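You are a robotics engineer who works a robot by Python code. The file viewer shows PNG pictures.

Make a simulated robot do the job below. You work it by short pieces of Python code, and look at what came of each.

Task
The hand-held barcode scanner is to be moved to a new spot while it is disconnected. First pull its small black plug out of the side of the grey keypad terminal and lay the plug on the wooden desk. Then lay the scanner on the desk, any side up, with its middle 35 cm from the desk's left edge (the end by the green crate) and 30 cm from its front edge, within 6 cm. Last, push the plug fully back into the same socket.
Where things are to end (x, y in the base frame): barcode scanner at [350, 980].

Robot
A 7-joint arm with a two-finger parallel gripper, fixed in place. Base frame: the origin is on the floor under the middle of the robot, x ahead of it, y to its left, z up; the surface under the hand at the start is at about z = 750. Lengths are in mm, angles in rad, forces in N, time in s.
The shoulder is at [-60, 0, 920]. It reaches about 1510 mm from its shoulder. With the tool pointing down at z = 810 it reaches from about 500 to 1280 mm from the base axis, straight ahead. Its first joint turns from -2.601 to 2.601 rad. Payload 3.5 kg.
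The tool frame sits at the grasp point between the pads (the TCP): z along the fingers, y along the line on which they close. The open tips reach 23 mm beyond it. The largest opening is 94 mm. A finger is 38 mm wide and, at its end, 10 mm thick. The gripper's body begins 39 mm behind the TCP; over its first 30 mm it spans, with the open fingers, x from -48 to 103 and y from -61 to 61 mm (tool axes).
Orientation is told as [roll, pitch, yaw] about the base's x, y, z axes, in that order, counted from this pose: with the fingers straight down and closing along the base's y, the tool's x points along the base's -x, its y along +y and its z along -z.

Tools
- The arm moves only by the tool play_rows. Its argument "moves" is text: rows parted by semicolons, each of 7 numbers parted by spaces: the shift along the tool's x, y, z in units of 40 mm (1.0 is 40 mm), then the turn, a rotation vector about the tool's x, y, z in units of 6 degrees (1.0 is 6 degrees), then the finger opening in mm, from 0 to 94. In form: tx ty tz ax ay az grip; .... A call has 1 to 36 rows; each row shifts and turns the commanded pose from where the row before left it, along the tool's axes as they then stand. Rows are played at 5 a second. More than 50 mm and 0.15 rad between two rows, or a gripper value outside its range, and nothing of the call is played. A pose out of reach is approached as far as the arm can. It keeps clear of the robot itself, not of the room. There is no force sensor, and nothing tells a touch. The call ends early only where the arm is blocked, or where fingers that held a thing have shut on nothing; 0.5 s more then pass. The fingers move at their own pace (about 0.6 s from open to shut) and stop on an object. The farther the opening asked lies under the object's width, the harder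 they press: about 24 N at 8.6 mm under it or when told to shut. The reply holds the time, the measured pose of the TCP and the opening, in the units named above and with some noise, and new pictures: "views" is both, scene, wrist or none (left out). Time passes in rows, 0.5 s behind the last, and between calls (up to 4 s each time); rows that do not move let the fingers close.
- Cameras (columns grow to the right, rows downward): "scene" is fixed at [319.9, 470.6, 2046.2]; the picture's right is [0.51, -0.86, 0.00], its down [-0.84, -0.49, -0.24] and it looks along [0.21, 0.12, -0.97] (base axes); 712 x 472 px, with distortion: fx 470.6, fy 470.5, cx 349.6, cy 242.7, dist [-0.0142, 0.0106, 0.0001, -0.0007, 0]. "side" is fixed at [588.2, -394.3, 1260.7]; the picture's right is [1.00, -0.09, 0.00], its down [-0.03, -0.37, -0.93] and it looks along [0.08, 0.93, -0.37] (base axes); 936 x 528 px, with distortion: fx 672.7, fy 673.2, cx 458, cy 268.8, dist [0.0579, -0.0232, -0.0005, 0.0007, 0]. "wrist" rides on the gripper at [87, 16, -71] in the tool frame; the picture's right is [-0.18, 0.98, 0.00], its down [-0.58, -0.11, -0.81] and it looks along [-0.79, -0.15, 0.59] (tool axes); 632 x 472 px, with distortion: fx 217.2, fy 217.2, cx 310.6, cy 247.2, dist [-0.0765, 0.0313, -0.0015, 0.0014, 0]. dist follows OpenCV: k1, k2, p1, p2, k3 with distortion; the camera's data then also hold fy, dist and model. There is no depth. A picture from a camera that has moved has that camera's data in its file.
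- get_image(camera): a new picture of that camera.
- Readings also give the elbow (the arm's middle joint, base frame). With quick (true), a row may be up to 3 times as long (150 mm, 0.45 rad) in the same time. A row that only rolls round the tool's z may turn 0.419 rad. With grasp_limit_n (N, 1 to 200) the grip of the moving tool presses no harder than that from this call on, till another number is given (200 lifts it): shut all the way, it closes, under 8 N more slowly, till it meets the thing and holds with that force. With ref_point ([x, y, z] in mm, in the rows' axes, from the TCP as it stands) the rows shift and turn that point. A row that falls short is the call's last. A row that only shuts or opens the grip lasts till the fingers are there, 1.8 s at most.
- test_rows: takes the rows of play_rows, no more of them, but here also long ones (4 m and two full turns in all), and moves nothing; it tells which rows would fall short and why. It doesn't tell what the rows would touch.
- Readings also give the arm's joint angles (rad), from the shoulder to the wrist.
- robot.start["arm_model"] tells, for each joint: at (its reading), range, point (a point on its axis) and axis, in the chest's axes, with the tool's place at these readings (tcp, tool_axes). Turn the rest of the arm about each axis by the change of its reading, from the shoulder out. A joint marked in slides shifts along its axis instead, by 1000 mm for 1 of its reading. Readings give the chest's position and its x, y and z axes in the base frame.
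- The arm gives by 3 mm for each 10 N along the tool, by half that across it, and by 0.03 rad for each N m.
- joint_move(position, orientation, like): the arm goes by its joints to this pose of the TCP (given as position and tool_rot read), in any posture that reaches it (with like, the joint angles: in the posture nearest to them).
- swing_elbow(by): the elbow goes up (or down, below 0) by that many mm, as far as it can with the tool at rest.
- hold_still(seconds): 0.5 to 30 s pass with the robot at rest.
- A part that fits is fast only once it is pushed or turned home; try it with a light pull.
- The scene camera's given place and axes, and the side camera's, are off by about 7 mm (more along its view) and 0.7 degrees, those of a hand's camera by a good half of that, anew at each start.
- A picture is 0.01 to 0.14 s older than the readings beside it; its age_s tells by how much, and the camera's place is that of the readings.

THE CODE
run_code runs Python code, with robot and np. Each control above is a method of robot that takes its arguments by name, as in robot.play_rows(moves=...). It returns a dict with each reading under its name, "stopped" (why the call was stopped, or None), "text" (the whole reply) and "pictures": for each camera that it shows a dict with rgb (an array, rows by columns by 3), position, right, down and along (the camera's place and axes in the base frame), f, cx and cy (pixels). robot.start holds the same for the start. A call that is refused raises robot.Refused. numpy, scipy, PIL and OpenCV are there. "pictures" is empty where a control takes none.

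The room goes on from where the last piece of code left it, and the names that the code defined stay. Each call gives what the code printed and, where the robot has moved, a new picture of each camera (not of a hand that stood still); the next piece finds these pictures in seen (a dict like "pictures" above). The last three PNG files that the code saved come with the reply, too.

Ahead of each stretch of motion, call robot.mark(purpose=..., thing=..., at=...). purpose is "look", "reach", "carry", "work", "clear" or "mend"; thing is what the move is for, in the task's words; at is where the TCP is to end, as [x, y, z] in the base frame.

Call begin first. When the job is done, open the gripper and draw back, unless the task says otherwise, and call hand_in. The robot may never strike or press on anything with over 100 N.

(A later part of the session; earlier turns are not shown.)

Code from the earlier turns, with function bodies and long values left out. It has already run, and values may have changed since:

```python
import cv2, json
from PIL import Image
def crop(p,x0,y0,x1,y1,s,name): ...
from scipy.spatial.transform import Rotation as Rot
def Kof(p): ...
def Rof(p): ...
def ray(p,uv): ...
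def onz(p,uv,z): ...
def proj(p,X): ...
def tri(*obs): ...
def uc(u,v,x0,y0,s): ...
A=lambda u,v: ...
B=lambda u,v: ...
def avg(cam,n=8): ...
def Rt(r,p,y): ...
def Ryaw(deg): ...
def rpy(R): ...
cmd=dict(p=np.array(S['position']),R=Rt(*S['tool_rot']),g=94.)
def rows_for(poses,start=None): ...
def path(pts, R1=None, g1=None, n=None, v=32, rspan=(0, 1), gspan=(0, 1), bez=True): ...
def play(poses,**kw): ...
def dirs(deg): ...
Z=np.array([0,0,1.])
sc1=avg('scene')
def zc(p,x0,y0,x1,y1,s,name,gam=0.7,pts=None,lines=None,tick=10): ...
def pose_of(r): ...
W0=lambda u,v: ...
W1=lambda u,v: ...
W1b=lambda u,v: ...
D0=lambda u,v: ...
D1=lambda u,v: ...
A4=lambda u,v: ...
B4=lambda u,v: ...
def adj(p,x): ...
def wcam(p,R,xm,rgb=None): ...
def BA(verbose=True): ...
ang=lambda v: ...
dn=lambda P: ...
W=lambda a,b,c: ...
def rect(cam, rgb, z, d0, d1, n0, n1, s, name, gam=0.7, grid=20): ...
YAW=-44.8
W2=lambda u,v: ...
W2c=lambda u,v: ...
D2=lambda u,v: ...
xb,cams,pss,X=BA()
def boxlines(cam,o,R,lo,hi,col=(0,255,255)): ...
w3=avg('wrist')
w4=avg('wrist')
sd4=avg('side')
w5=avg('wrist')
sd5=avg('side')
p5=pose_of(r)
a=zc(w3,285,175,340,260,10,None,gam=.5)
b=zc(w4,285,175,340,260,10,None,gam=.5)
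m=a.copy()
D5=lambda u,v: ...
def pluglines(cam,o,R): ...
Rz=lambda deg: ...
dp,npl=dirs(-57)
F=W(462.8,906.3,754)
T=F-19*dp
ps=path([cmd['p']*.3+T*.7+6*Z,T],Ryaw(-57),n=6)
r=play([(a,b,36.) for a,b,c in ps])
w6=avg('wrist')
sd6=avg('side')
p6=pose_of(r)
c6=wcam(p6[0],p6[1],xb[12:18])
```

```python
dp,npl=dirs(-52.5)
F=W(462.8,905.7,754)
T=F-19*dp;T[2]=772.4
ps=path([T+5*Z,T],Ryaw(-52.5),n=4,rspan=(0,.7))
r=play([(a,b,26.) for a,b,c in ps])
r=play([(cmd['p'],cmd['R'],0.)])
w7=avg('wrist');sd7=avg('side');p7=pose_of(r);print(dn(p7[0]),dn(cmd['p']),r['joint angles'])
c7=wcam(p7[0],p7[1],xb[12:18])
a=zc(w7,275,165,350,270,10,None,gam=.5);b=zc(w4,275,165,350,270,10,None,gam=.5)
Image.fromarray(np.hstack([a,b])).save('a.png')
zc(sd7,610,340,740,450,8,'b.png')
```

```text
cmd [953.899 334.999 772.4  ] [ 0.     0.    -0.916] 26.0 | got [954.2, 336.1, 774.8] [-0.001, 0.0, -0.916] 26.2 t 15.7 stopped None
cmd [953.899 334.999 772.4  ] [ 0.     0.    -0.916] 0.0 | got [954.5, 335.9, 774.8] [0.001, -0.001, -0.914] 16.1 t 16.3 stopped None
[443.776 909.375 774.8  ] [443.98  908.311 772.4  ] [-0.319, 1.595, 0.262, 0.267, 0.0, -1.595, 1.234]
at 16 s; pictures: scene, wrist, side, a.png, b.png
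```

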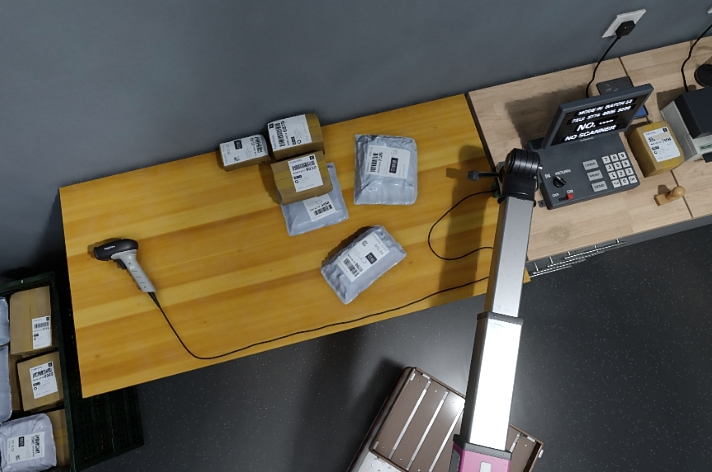

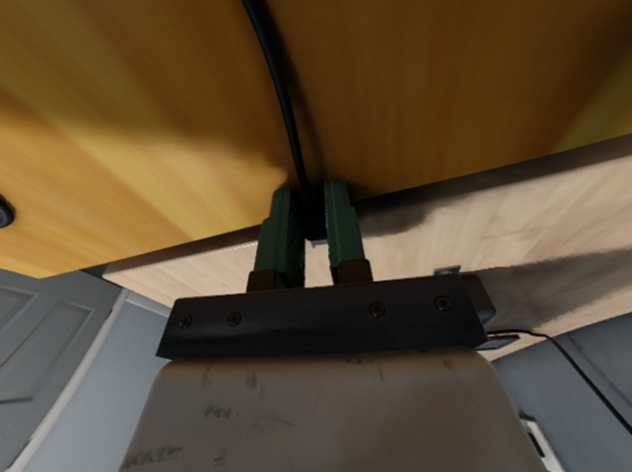

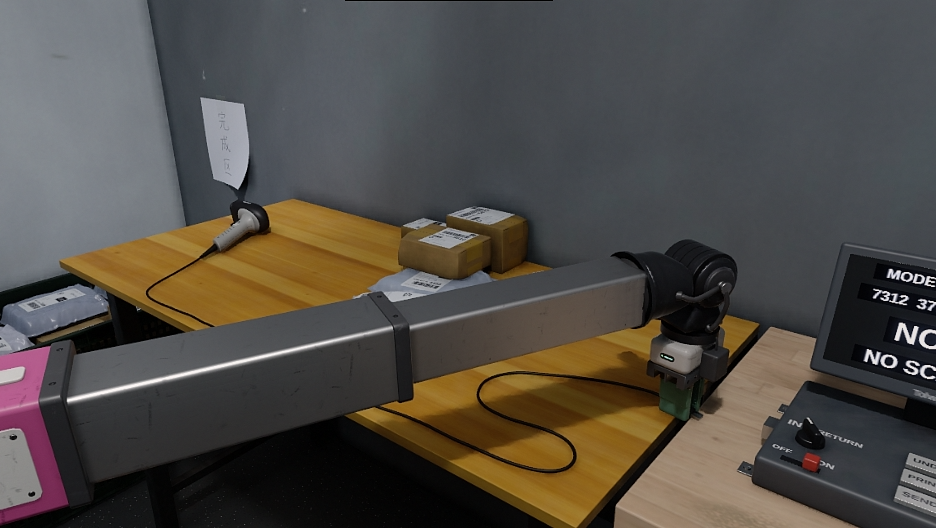

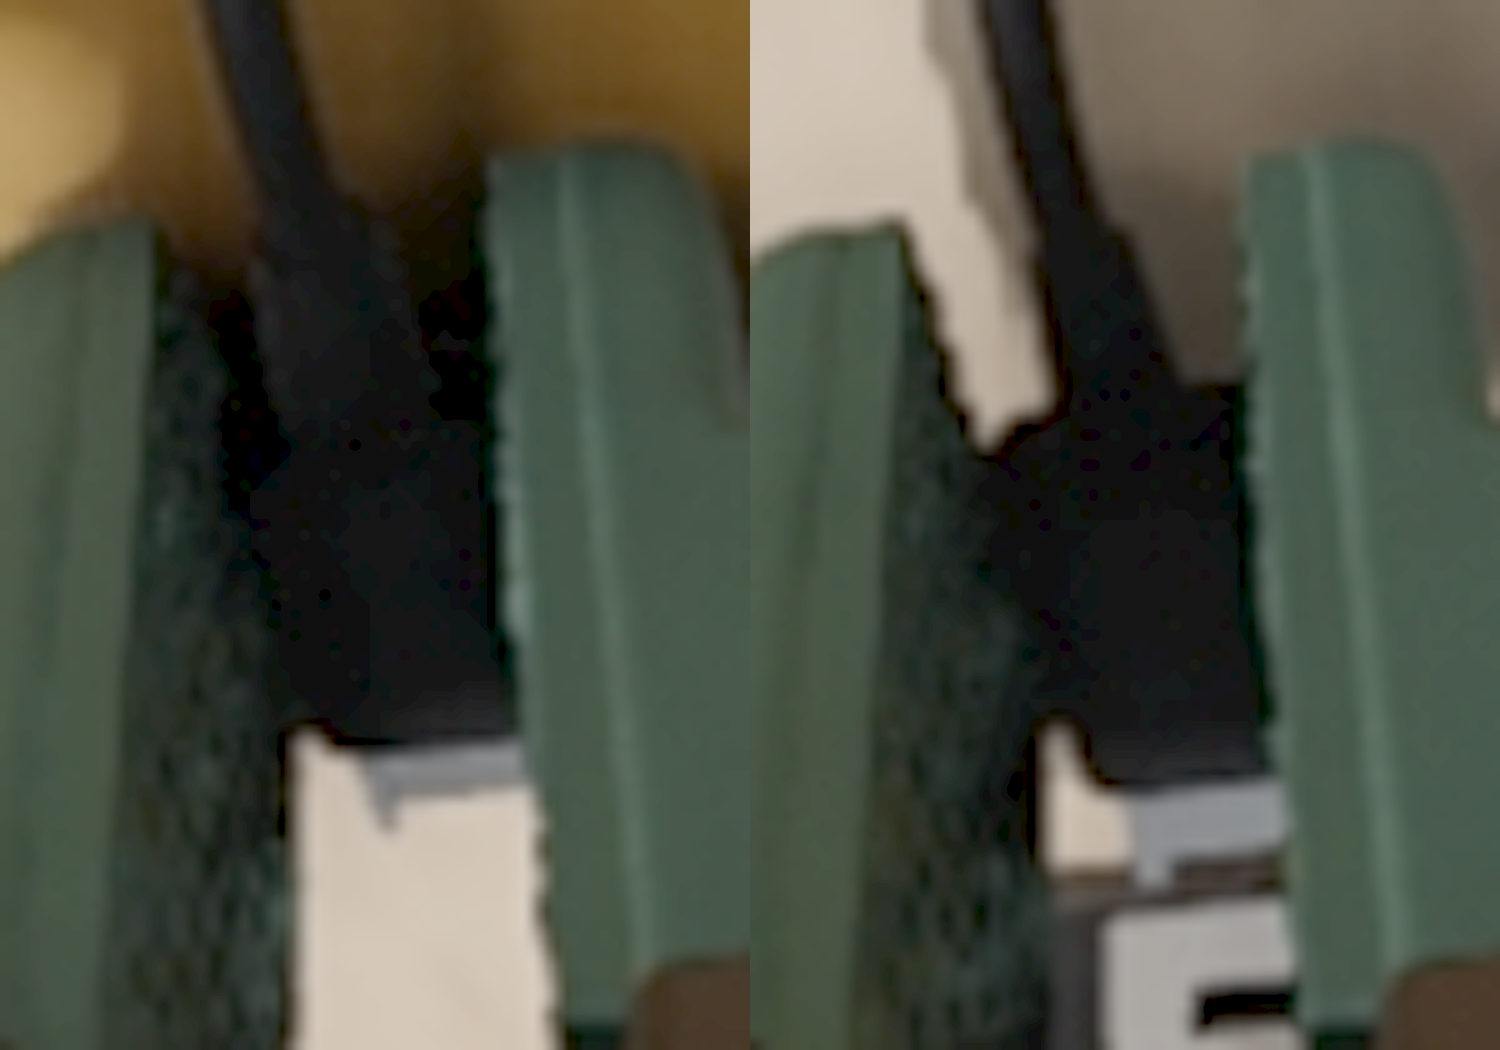

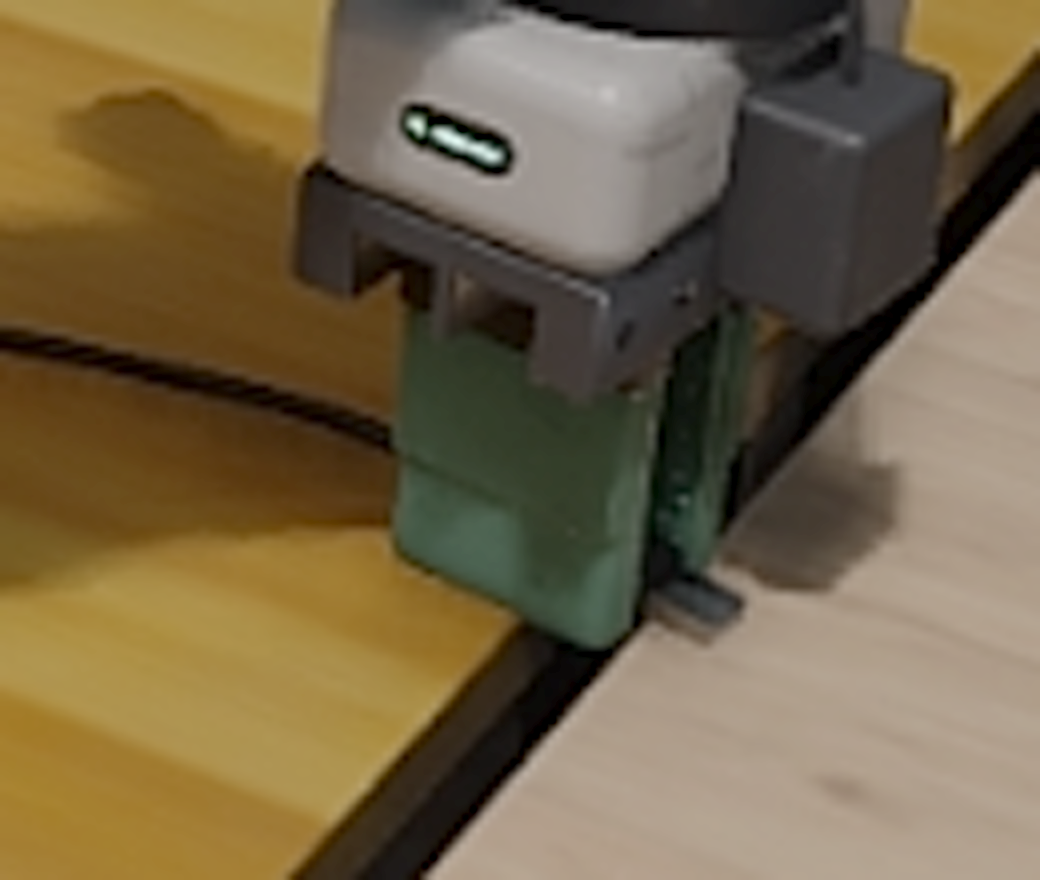

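```python
T=W(385,918,773.4)
robot.mark(purpose='carry',thing='small black plug',at=list(T))
r=play(path([cmd['p']+14*Z,T+14*Z,T],Ryaw(YAW),n=11,rspan=(.15,.85)))
if r['stopped']: cmd.update(p=pose_of(r)[0],R=pose_of(r)[1])
w8=avg('wrist');sd8=avg('side');p8=pose_of(r);print(dn(p8[0]),dn(cmd['p']),r['joint angles'])
a=zc(w8,275,165,350,270,10,None,gam=.5);b=zc(w7,275,165,350,270,10,None,gam=.5)
Image.fromarray(np.hstack([a,b])).save('a.png')
zc(sd8,580,320,710,430,8,'b.png')
rect(cams['sc'],sc1['rgb'],775,-760,-480,760,1080,4,'c.png',grid=20)
```

```text
cmd [918.707 383.311 773.4  ] [ 0.     0.    -0.782] 0.0 | got [918.6, 385.1, 774.3] [-0.004, 0.003, -0.788] 16.1 t 18.7 stopped None
[383.668 919.199 774.3  ] [385.  918.  773.4] [-0.374, 1.597, 0.255, 0.258, 0.0, -1.599, 1.161]
at 19 s; pictures: scene, wrist, side, a.png, b.png, c.png
```

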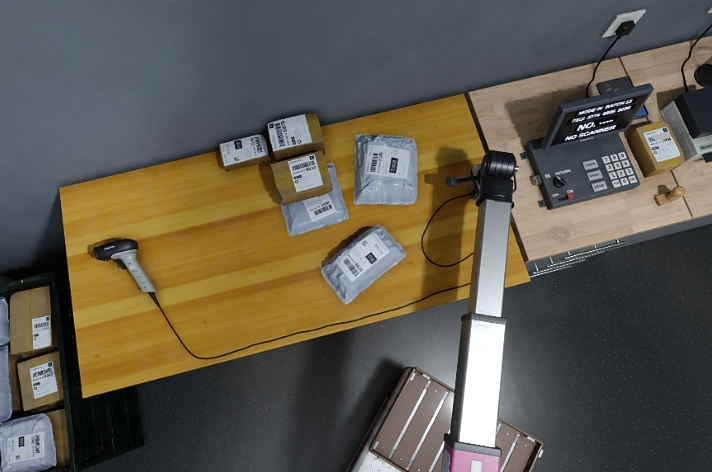

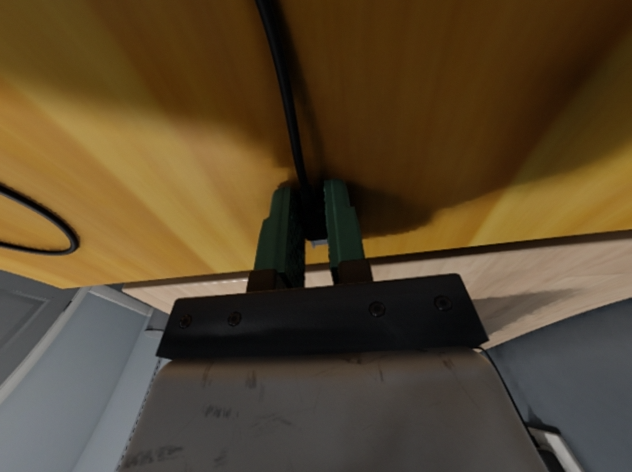

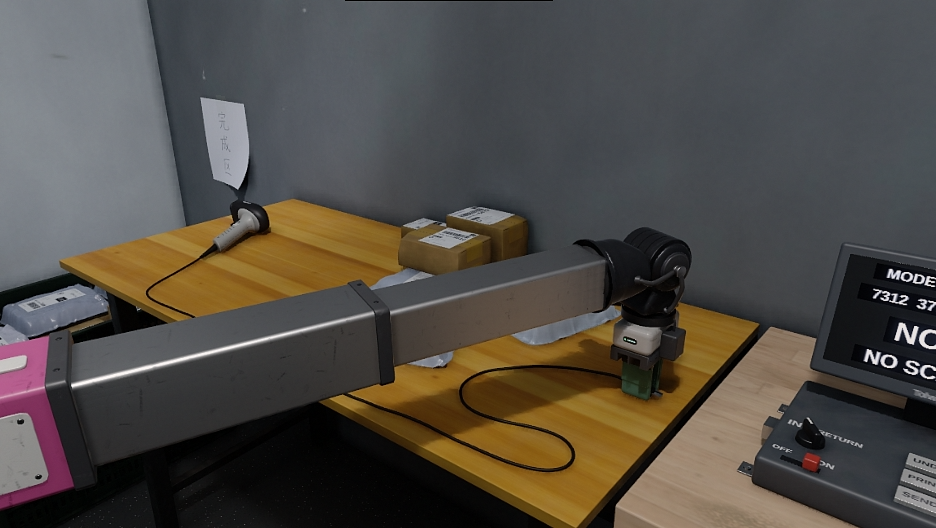

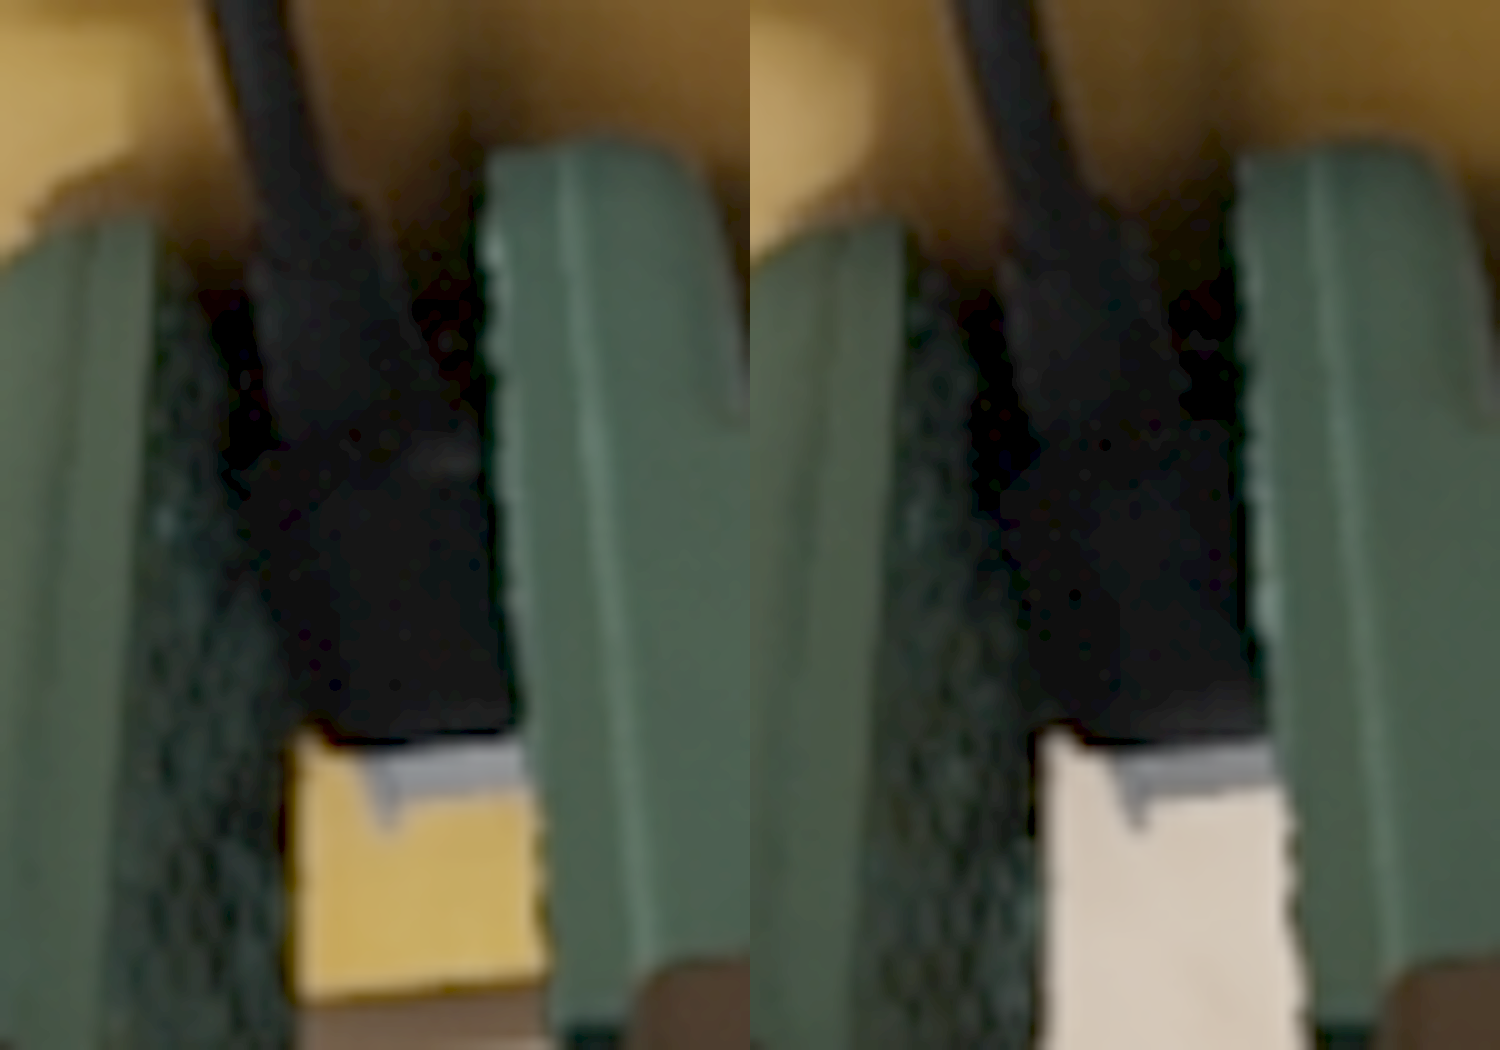

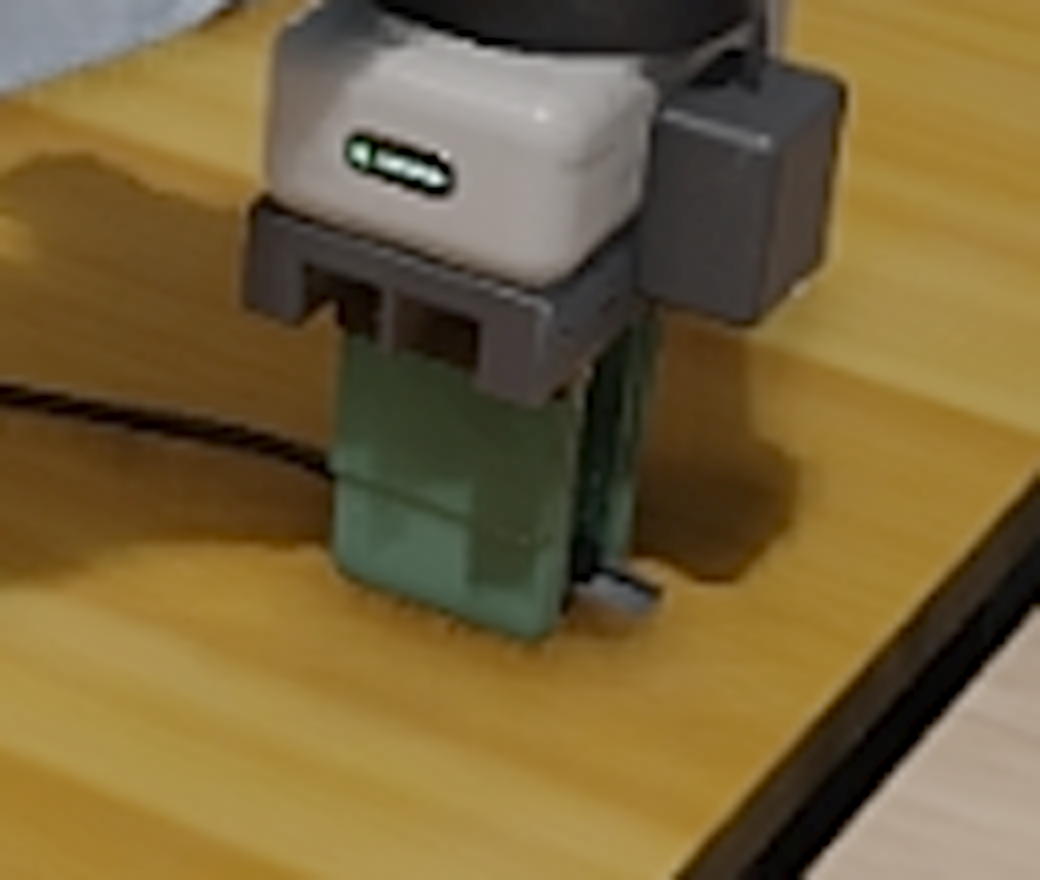

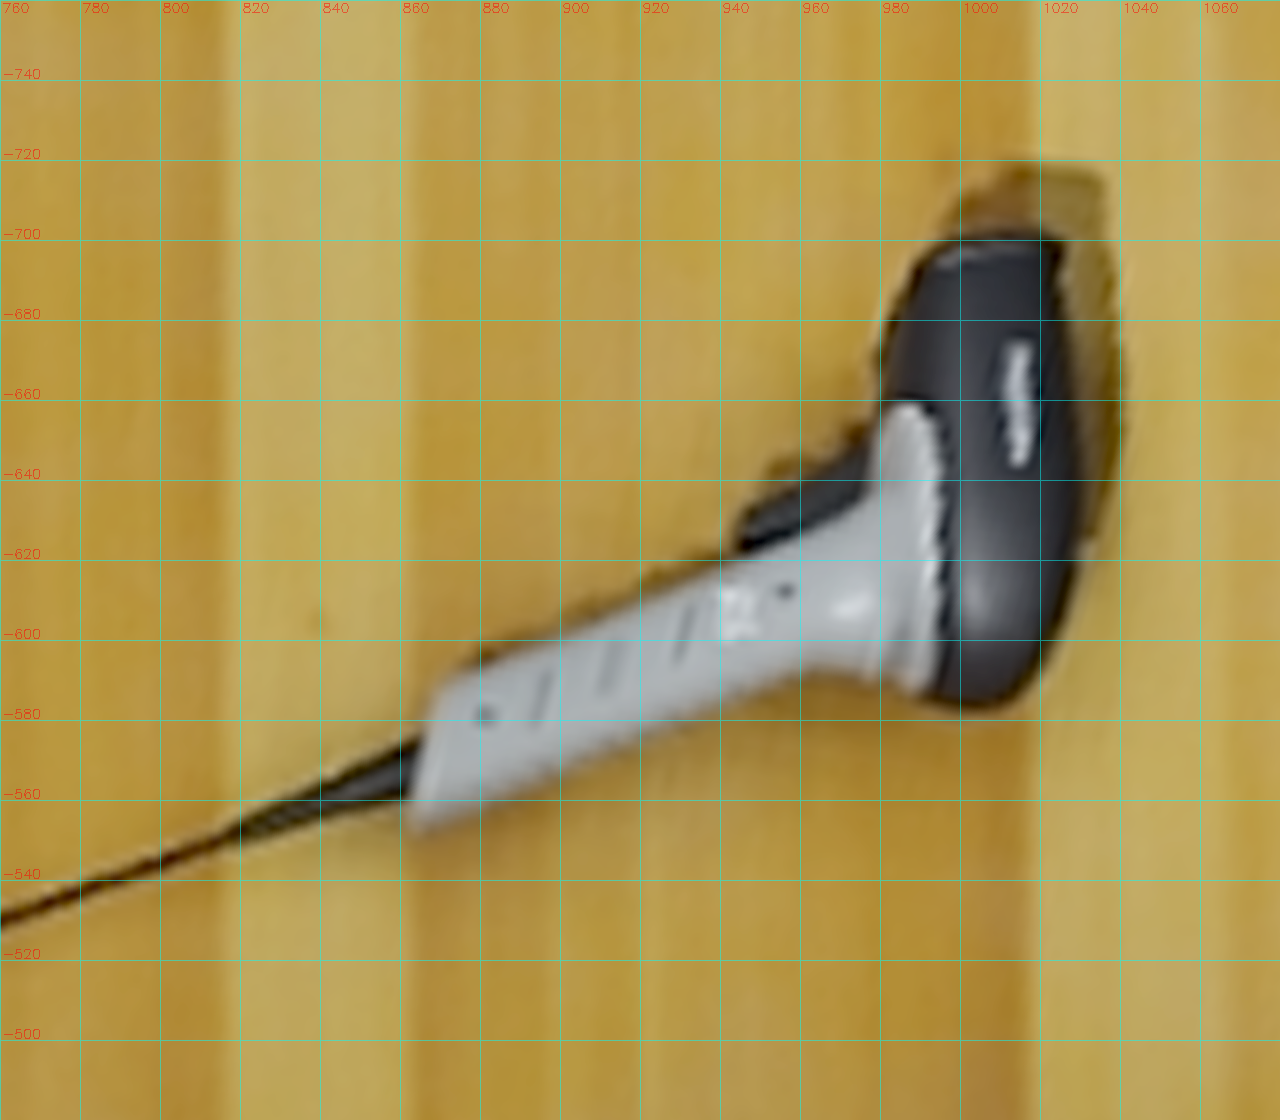

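```python
C=lambda u,v:uc(u,v,70,210,7); E=lambda u,v:uc(u,v,170,170,7)
for n,a,b in [('logo',C(277,263),E(538,228)),('relief base',C(568,577),E(318,535)),('relief end',C(634,688),E(208,617)),('screw low',C(525,541),E(337,472)),('screw hi',C(417,375),E(484,366)),('label',C(436,402),E(455,383)),('trigger end',C(378,412),E(432,385))]:
    P,e=tri((cams['sc'],a),(cams['sd'],b)); print(n,dn(P),e)
for n,a,b in [('box label',(305,172),(448,237)),('bag label',(360,259),(391,305)),('bag2',(393,165),(549,287))]:
    P,e=tri((cams['sc'],a),(cams['sd'],b)); print(n,dn(P),e)
```

```text
logo [-637.688  997.501  822.952] [0.2, 0.2]
relief base [-569.517  864.33   768.226] [0.1, 0.1]
relief end [-554.915  817.277  758.987] [0.0, 0.0]
screw low [-577.924  878.633  782.937] [0.1, 0.1]
screw hi [-604.398  950.184  793.748] [0.0, 0.0]
label [-599.839  937.406  792.388] [0.9, 0.9]
trigger end [-624.308  942.485  785.252] [0.4, 0.4]
box label [ -86.455 1069.892  834.731] [0.2, 0.2]
bag label [  4.123 808.995 810.154] [8.6, 8.6]
bag2 [ 159.063 1041.653  805.02 ] [0.3, 0.3]
at 19 s; pictures: none, as the robot has not moved
```

```python
GS=W(-594.5,922,781); YS=67.5
U=cmd['p']+22*Z
robot.mark(purpose='clear',thing='small black plug',at=list(U))
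r=play([(cmd['p'],cmd['R'],36.),(cmd['p']+7*Z,cmd['R'],36.),(U,cmd['R'],36.)],views='wrist')
w9=r['pictures']['wrist'];p9=pose_of(r)
zc(w9,245,120,395,280,6,'c.png',gam=.5)
H=GS+62*Z
ps=path([W(385,918,915),W(-100,900,935),W(-594.5,922,935),H],Ryaw(YS),66,v=47,rspan=(.06,.88),gspan=(.1,.4),bez=False)
print(len(ps),robot.test_rows(moves=rows_for(ps))['text'])
robot.mark(purpose='reach',thing='barcode scanner',at=list(GS))
r=play(ps)
w10=avg('wrist',4);p10=pose_of(r);c10=wcam(p10[0],p10[1],xb[12:18]);print(dn(p10[0]))
rect(c10,w10['rgb'],780,-700,-500,800,1040,4,'a.png',grid=20)
sd10=avg('side',4);zc(sd10,590,350,700,430,9,'b.png')
```

```text
cmd [918.707 383.311 795.4  ] [ 0.     0.    -0.782] 36.0 | got [918.8, 384.9, 795.9] [-0.002, 0.001, -0.778] 36.0 t 20.2 stopped None
30 every row is in reach
cmd [ 224.086 1073.918  843.   ] [0.    0.    1.178] 66.0 | got [224.3, 1070.8, 842.8] [0.004, -0.001, 1.181] 65.8 t 27.3 stopped None
[-592.158  919.93   842.8  ]
at 27 s; pictures: scene, wrist, side, c.png, a.png, b.png
```

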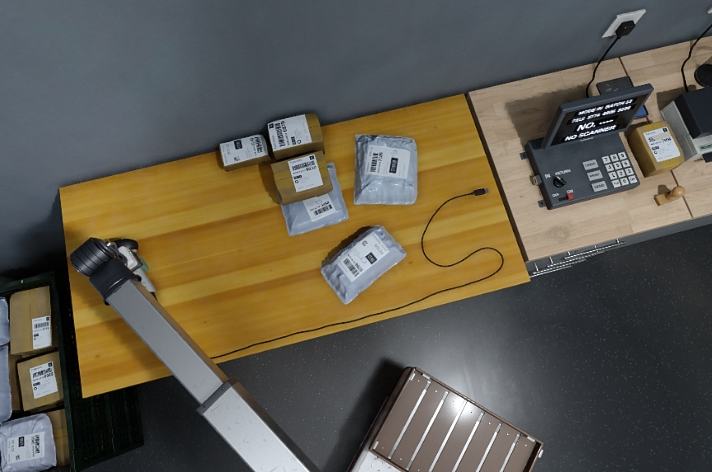

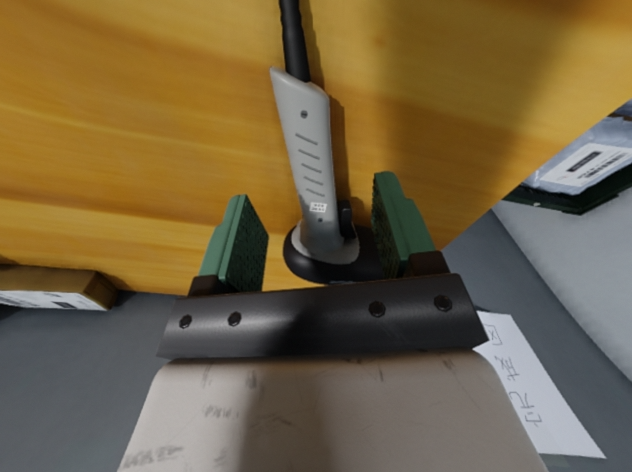

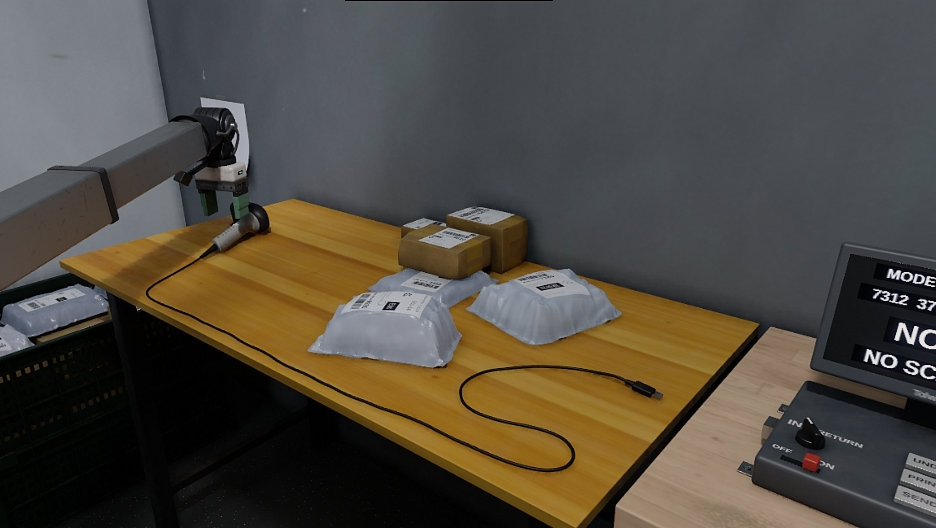

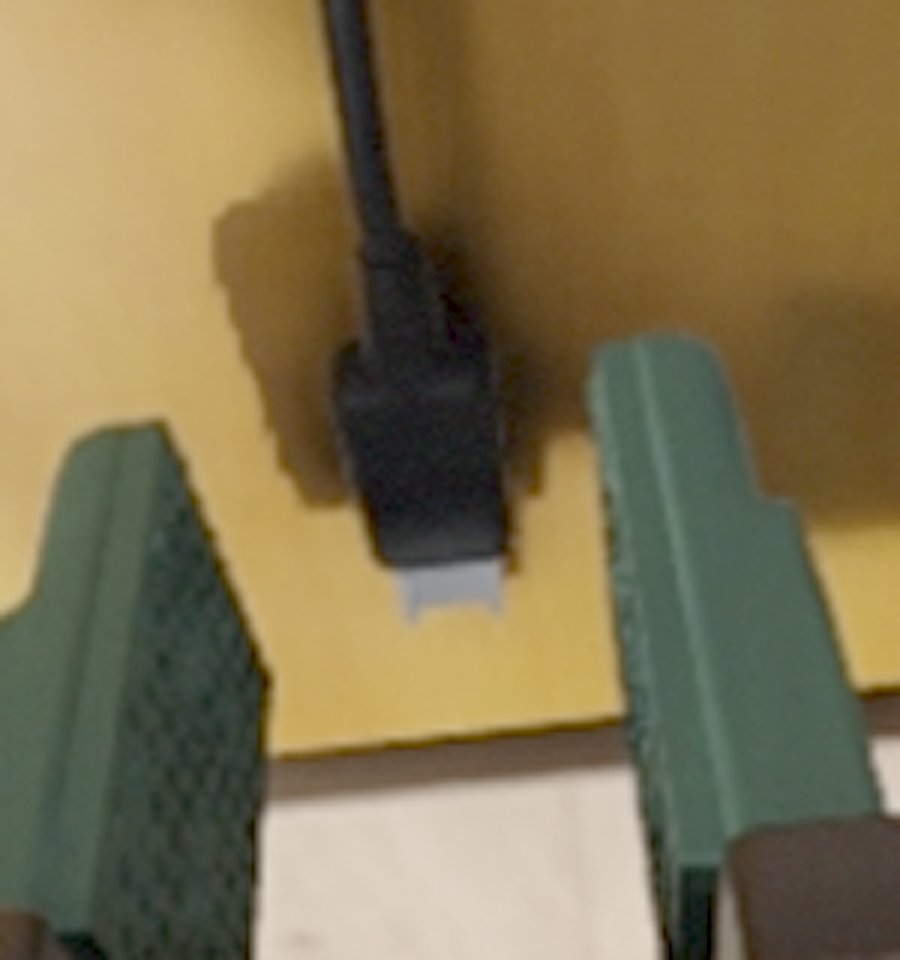

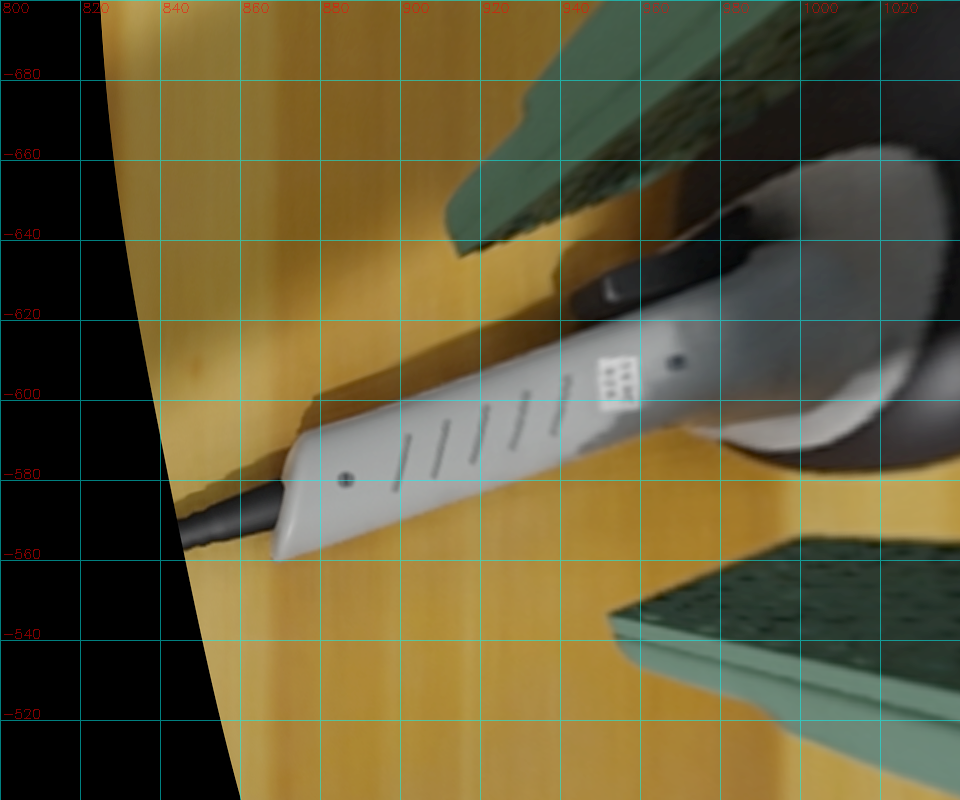

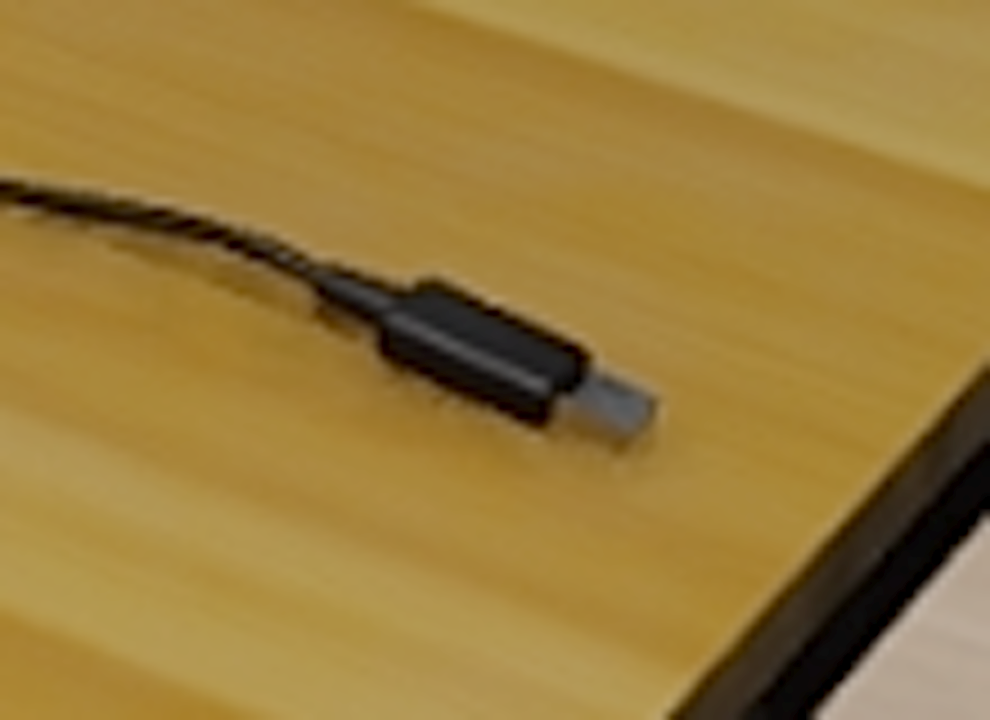

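```python
GS=W(-595.5,925,781); YS=65
ps=path([GS+30*Z,GS],Ryaw(YS),54,n=5,rspan=(0,.6),gspan=(0,.5))
r=play(ps+[(GS,Ryaw(YS),54.),(GS,Ryaw(YS),0.)])
w11=avg('wrist',3);p11=pose_of(r);print(dn(p11[0]))
zc(w11,180,60,460,300,4,'a.png')
zc(avg('side',3),150,130,310,280,6,'b.png')
```

```text
cmd [ 225.48  1076.756  781.   ] [0.    0.    1.134] 0.0 | got [225.6, 1076.0, 782.6] [-0.003, 0.0, 1.142] 33.4 t 29.7 stopped None
[-594.884  924.546  782.6  ]
at 30 s; pictures: scene, wrist, side, a.png, b.png
```

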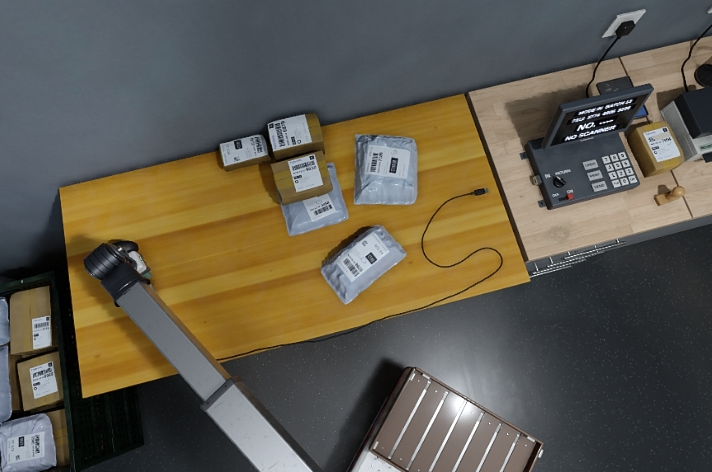

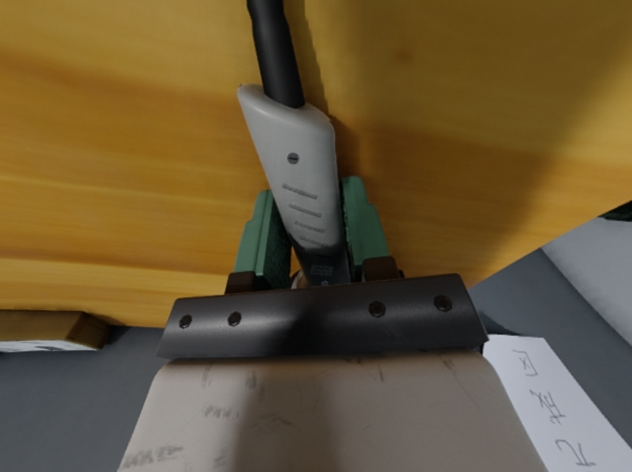

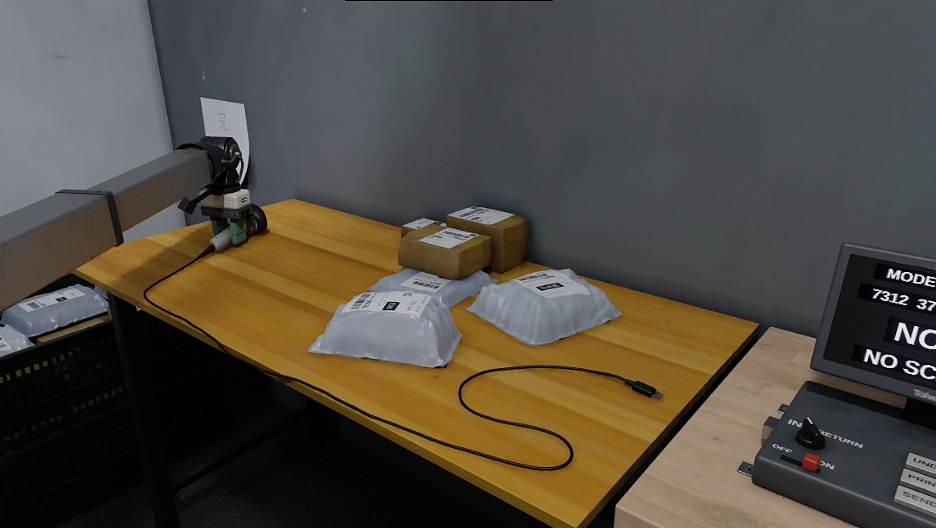

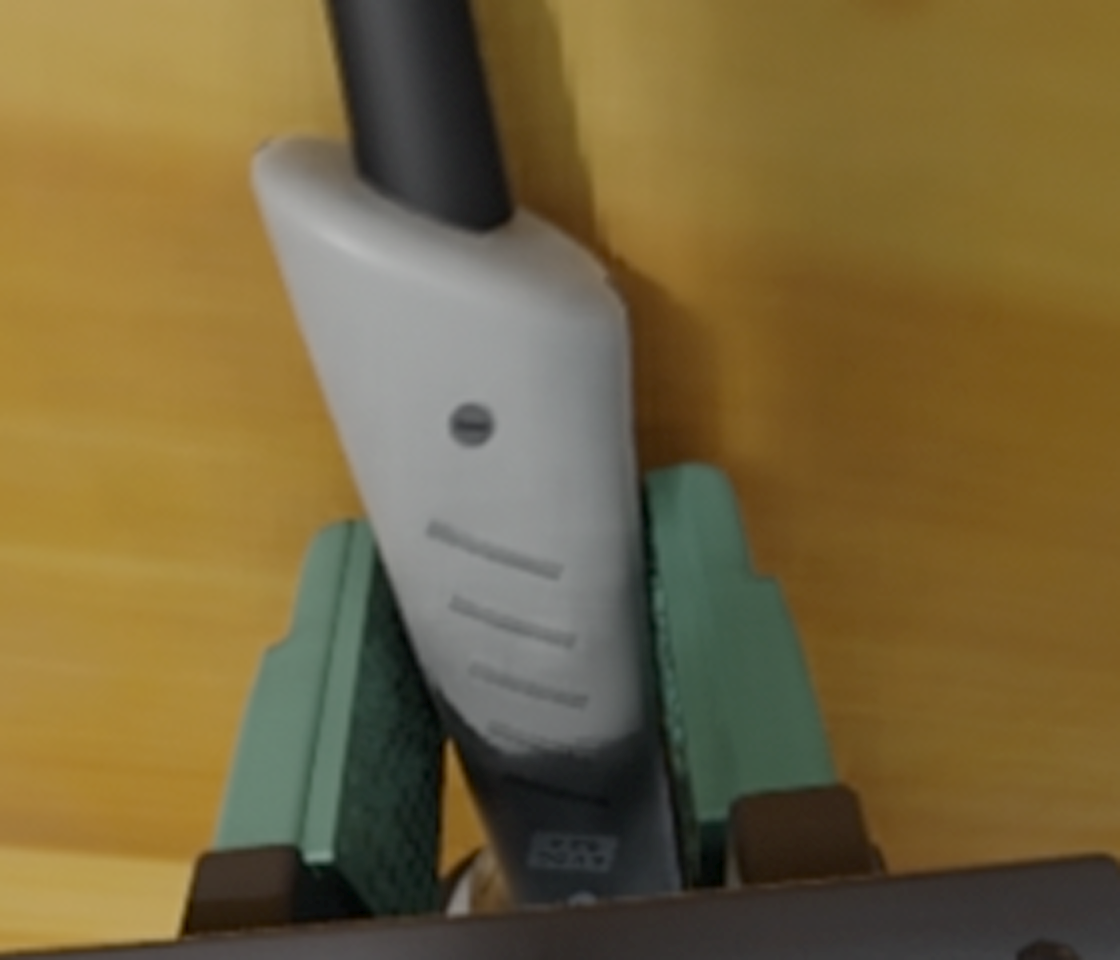

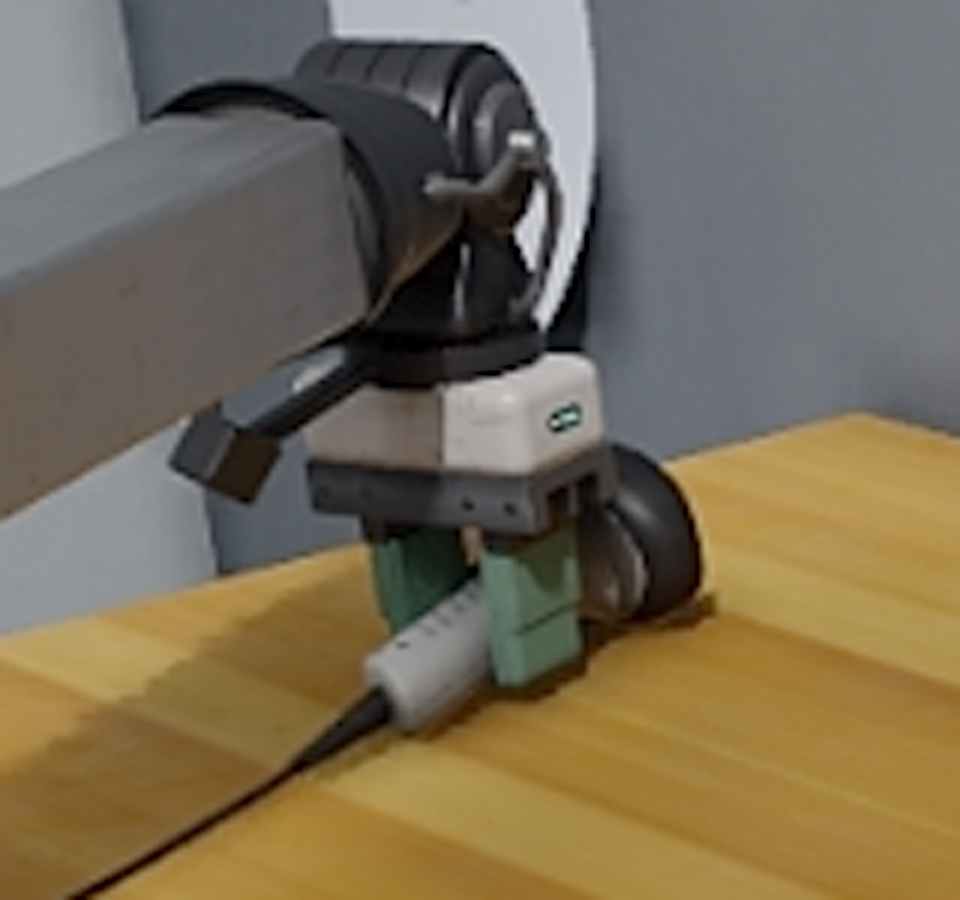

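```python
sc11=avg('scene',3);sd11=avg('side',3)
a=rect(cams['sc'],sc11['rgb'],750,-850,600,560,1150,1,None);b=rect(cams['sd'],sd11['rgb'],750,-850,600,560,1150,1,'b.png',grid=100)
zc(sd11,100,220,620,520,3,'a.png')
```

```text
at 34 s; pictures: b.png, a.png
```

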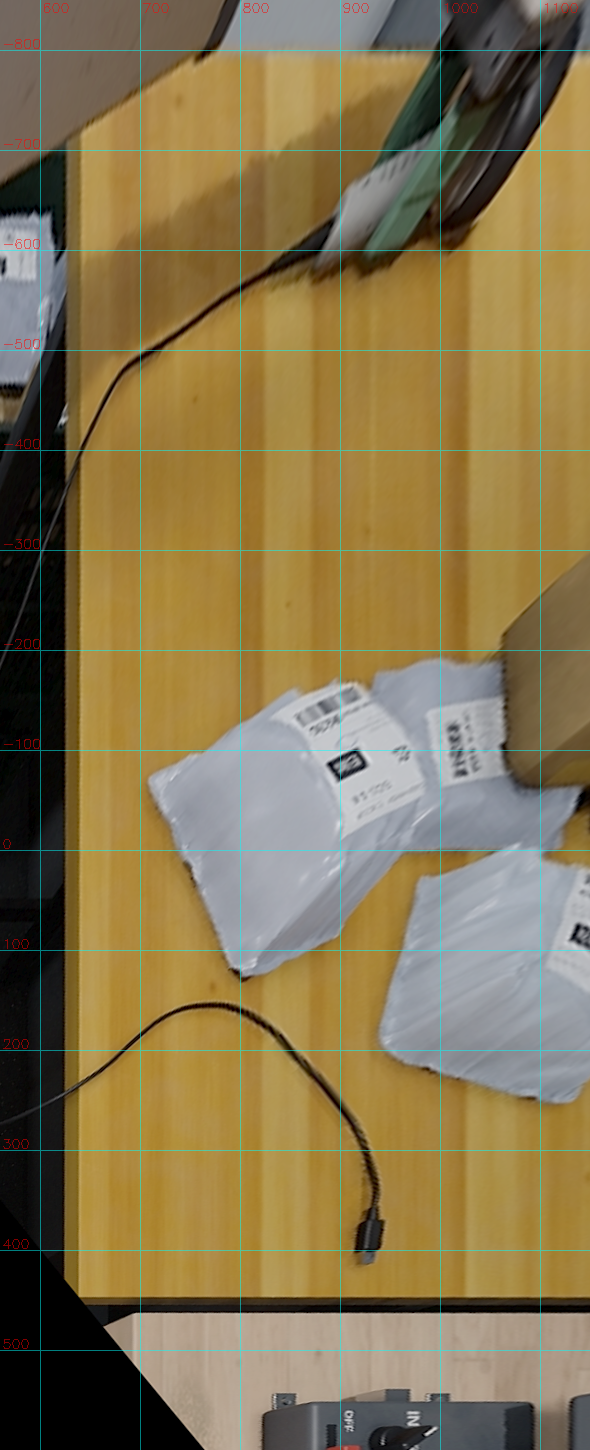

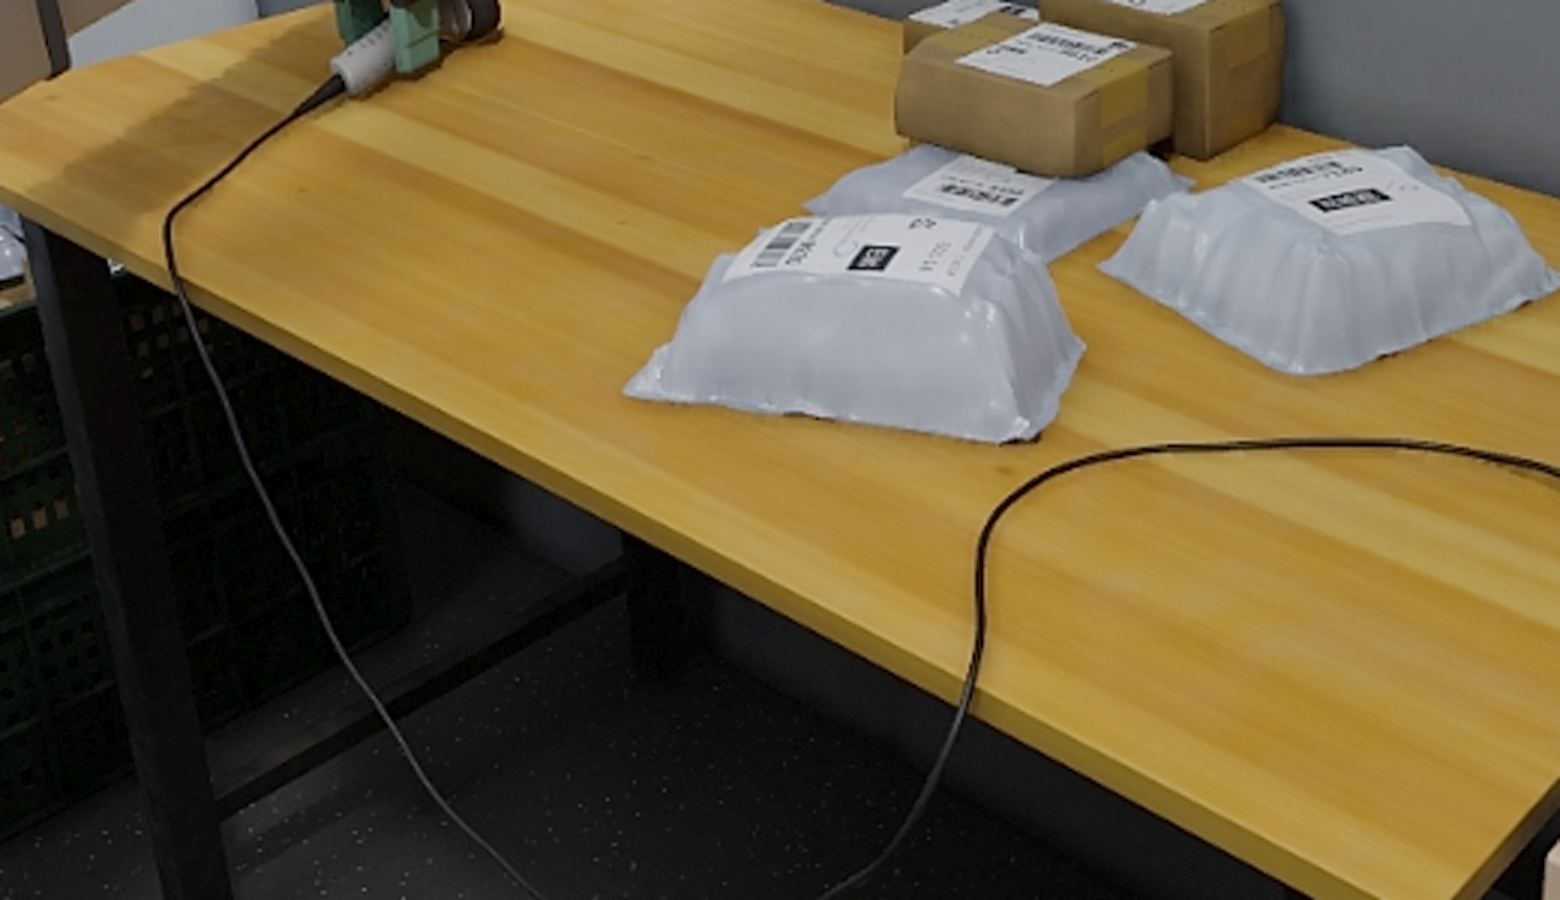

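```python
sdA=robot.get_image(camera='side')['pictures']['side']
TS=W(-452,914,781.5)
robot.mark(purpose='carry',thing='barcode scanner',at=list(TS))
ps=path([W(-595,935,822),W(-452,945,822),TS],Ryaw(0),n=15,rspan=(.08,.92))
print(max(np.linalg.norm(Rot.from_matrix(a[1].T@b[1]).as_rotvec()) for a,b in zip(ps,ps[1:])))
r=play(ps,views='wrist')
wS=r['pictures']['wrist']
if not r['stopped'] and r['finger_gap']>28 and abs(r['position'][2]-782)<4:
    U=TS+60*Z
    robot.mark(purpose='clear',thing='barcode scanner',at=list(U))
    r=play([(TS,cmd['R'],56.),(TS+10*Z,cmd['R'],56.),(TS+32*Z,cmd['R'],56.),(U,cmd['R'],56.)])
    sdB=robot.get_image(camera='side')['pictures']['side']
    tm=sd11['rgb'][374:406,624:668]
    m=cv2.matchTemplate(sdB['rgb'][340:450,540:700],tm,cv2.TM_CCOEFF_NORMED);_,mx,_,loc=cv2.minMaxLoc(m);sh=(loc[0]+540-624,loc[1]+340-374);print(mx,sh)
    if mx>.6 and np.hypot(*sh)<25:
        H=W(372,919,815)
        ps=path([W(-452,914,905),W(0,900,915),W(365,919,890),H],Ryaw(YAW-3),40,v=48,rspan=(.08,.85),gspan=(.1,.25),bez=False)
        robot.mark(purpose='reach',thing='small black plug',at=list(W(380,919,774)))
        r=play(ps)
w12=avg('wrist',4);sd12=avg('side',4);p12=pose_of(r);c12=wcam(p12[0],p12[1],xb[12:18])
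Image.fromarray(np.vstack([zc(q,570,355,700,415,7,None) for q in (sd10,sd11,sdA)])).save('a.png')
zc(sd12,590,350,700,430,10,'b.png')
zc(w12,245,100,395,260,7,'c.png',gam=.5)
```

```text
0.11516338272203298
cmd [319.932 968.165 781.5  ] [0. 0. 0.] 0.0 | got [321.2, 967.6, 784.4] [0.001, -0.004, 0.0] 32.9 t 37.5 stopped None
cmd [319.932 968.165 841.5  ] [0. 0. 0.] 56.0 | got [320.8, 966.8, 841.8] [-0.002, 0.002, 0.002] 56.2 t 39.2 stopped None
0.9827953577041626 (0, 0)
cmd [910.152 393.151 815.   ] [ 0.     0.    -0.834] 40.0 | got [909.7, 393.7, 814.3] [0.0, 0.001, -0.828] 39.0 t 44.9 stopped None
at 45 s; pictures: scene, wrist, side, a.png, b.png, c.png
```

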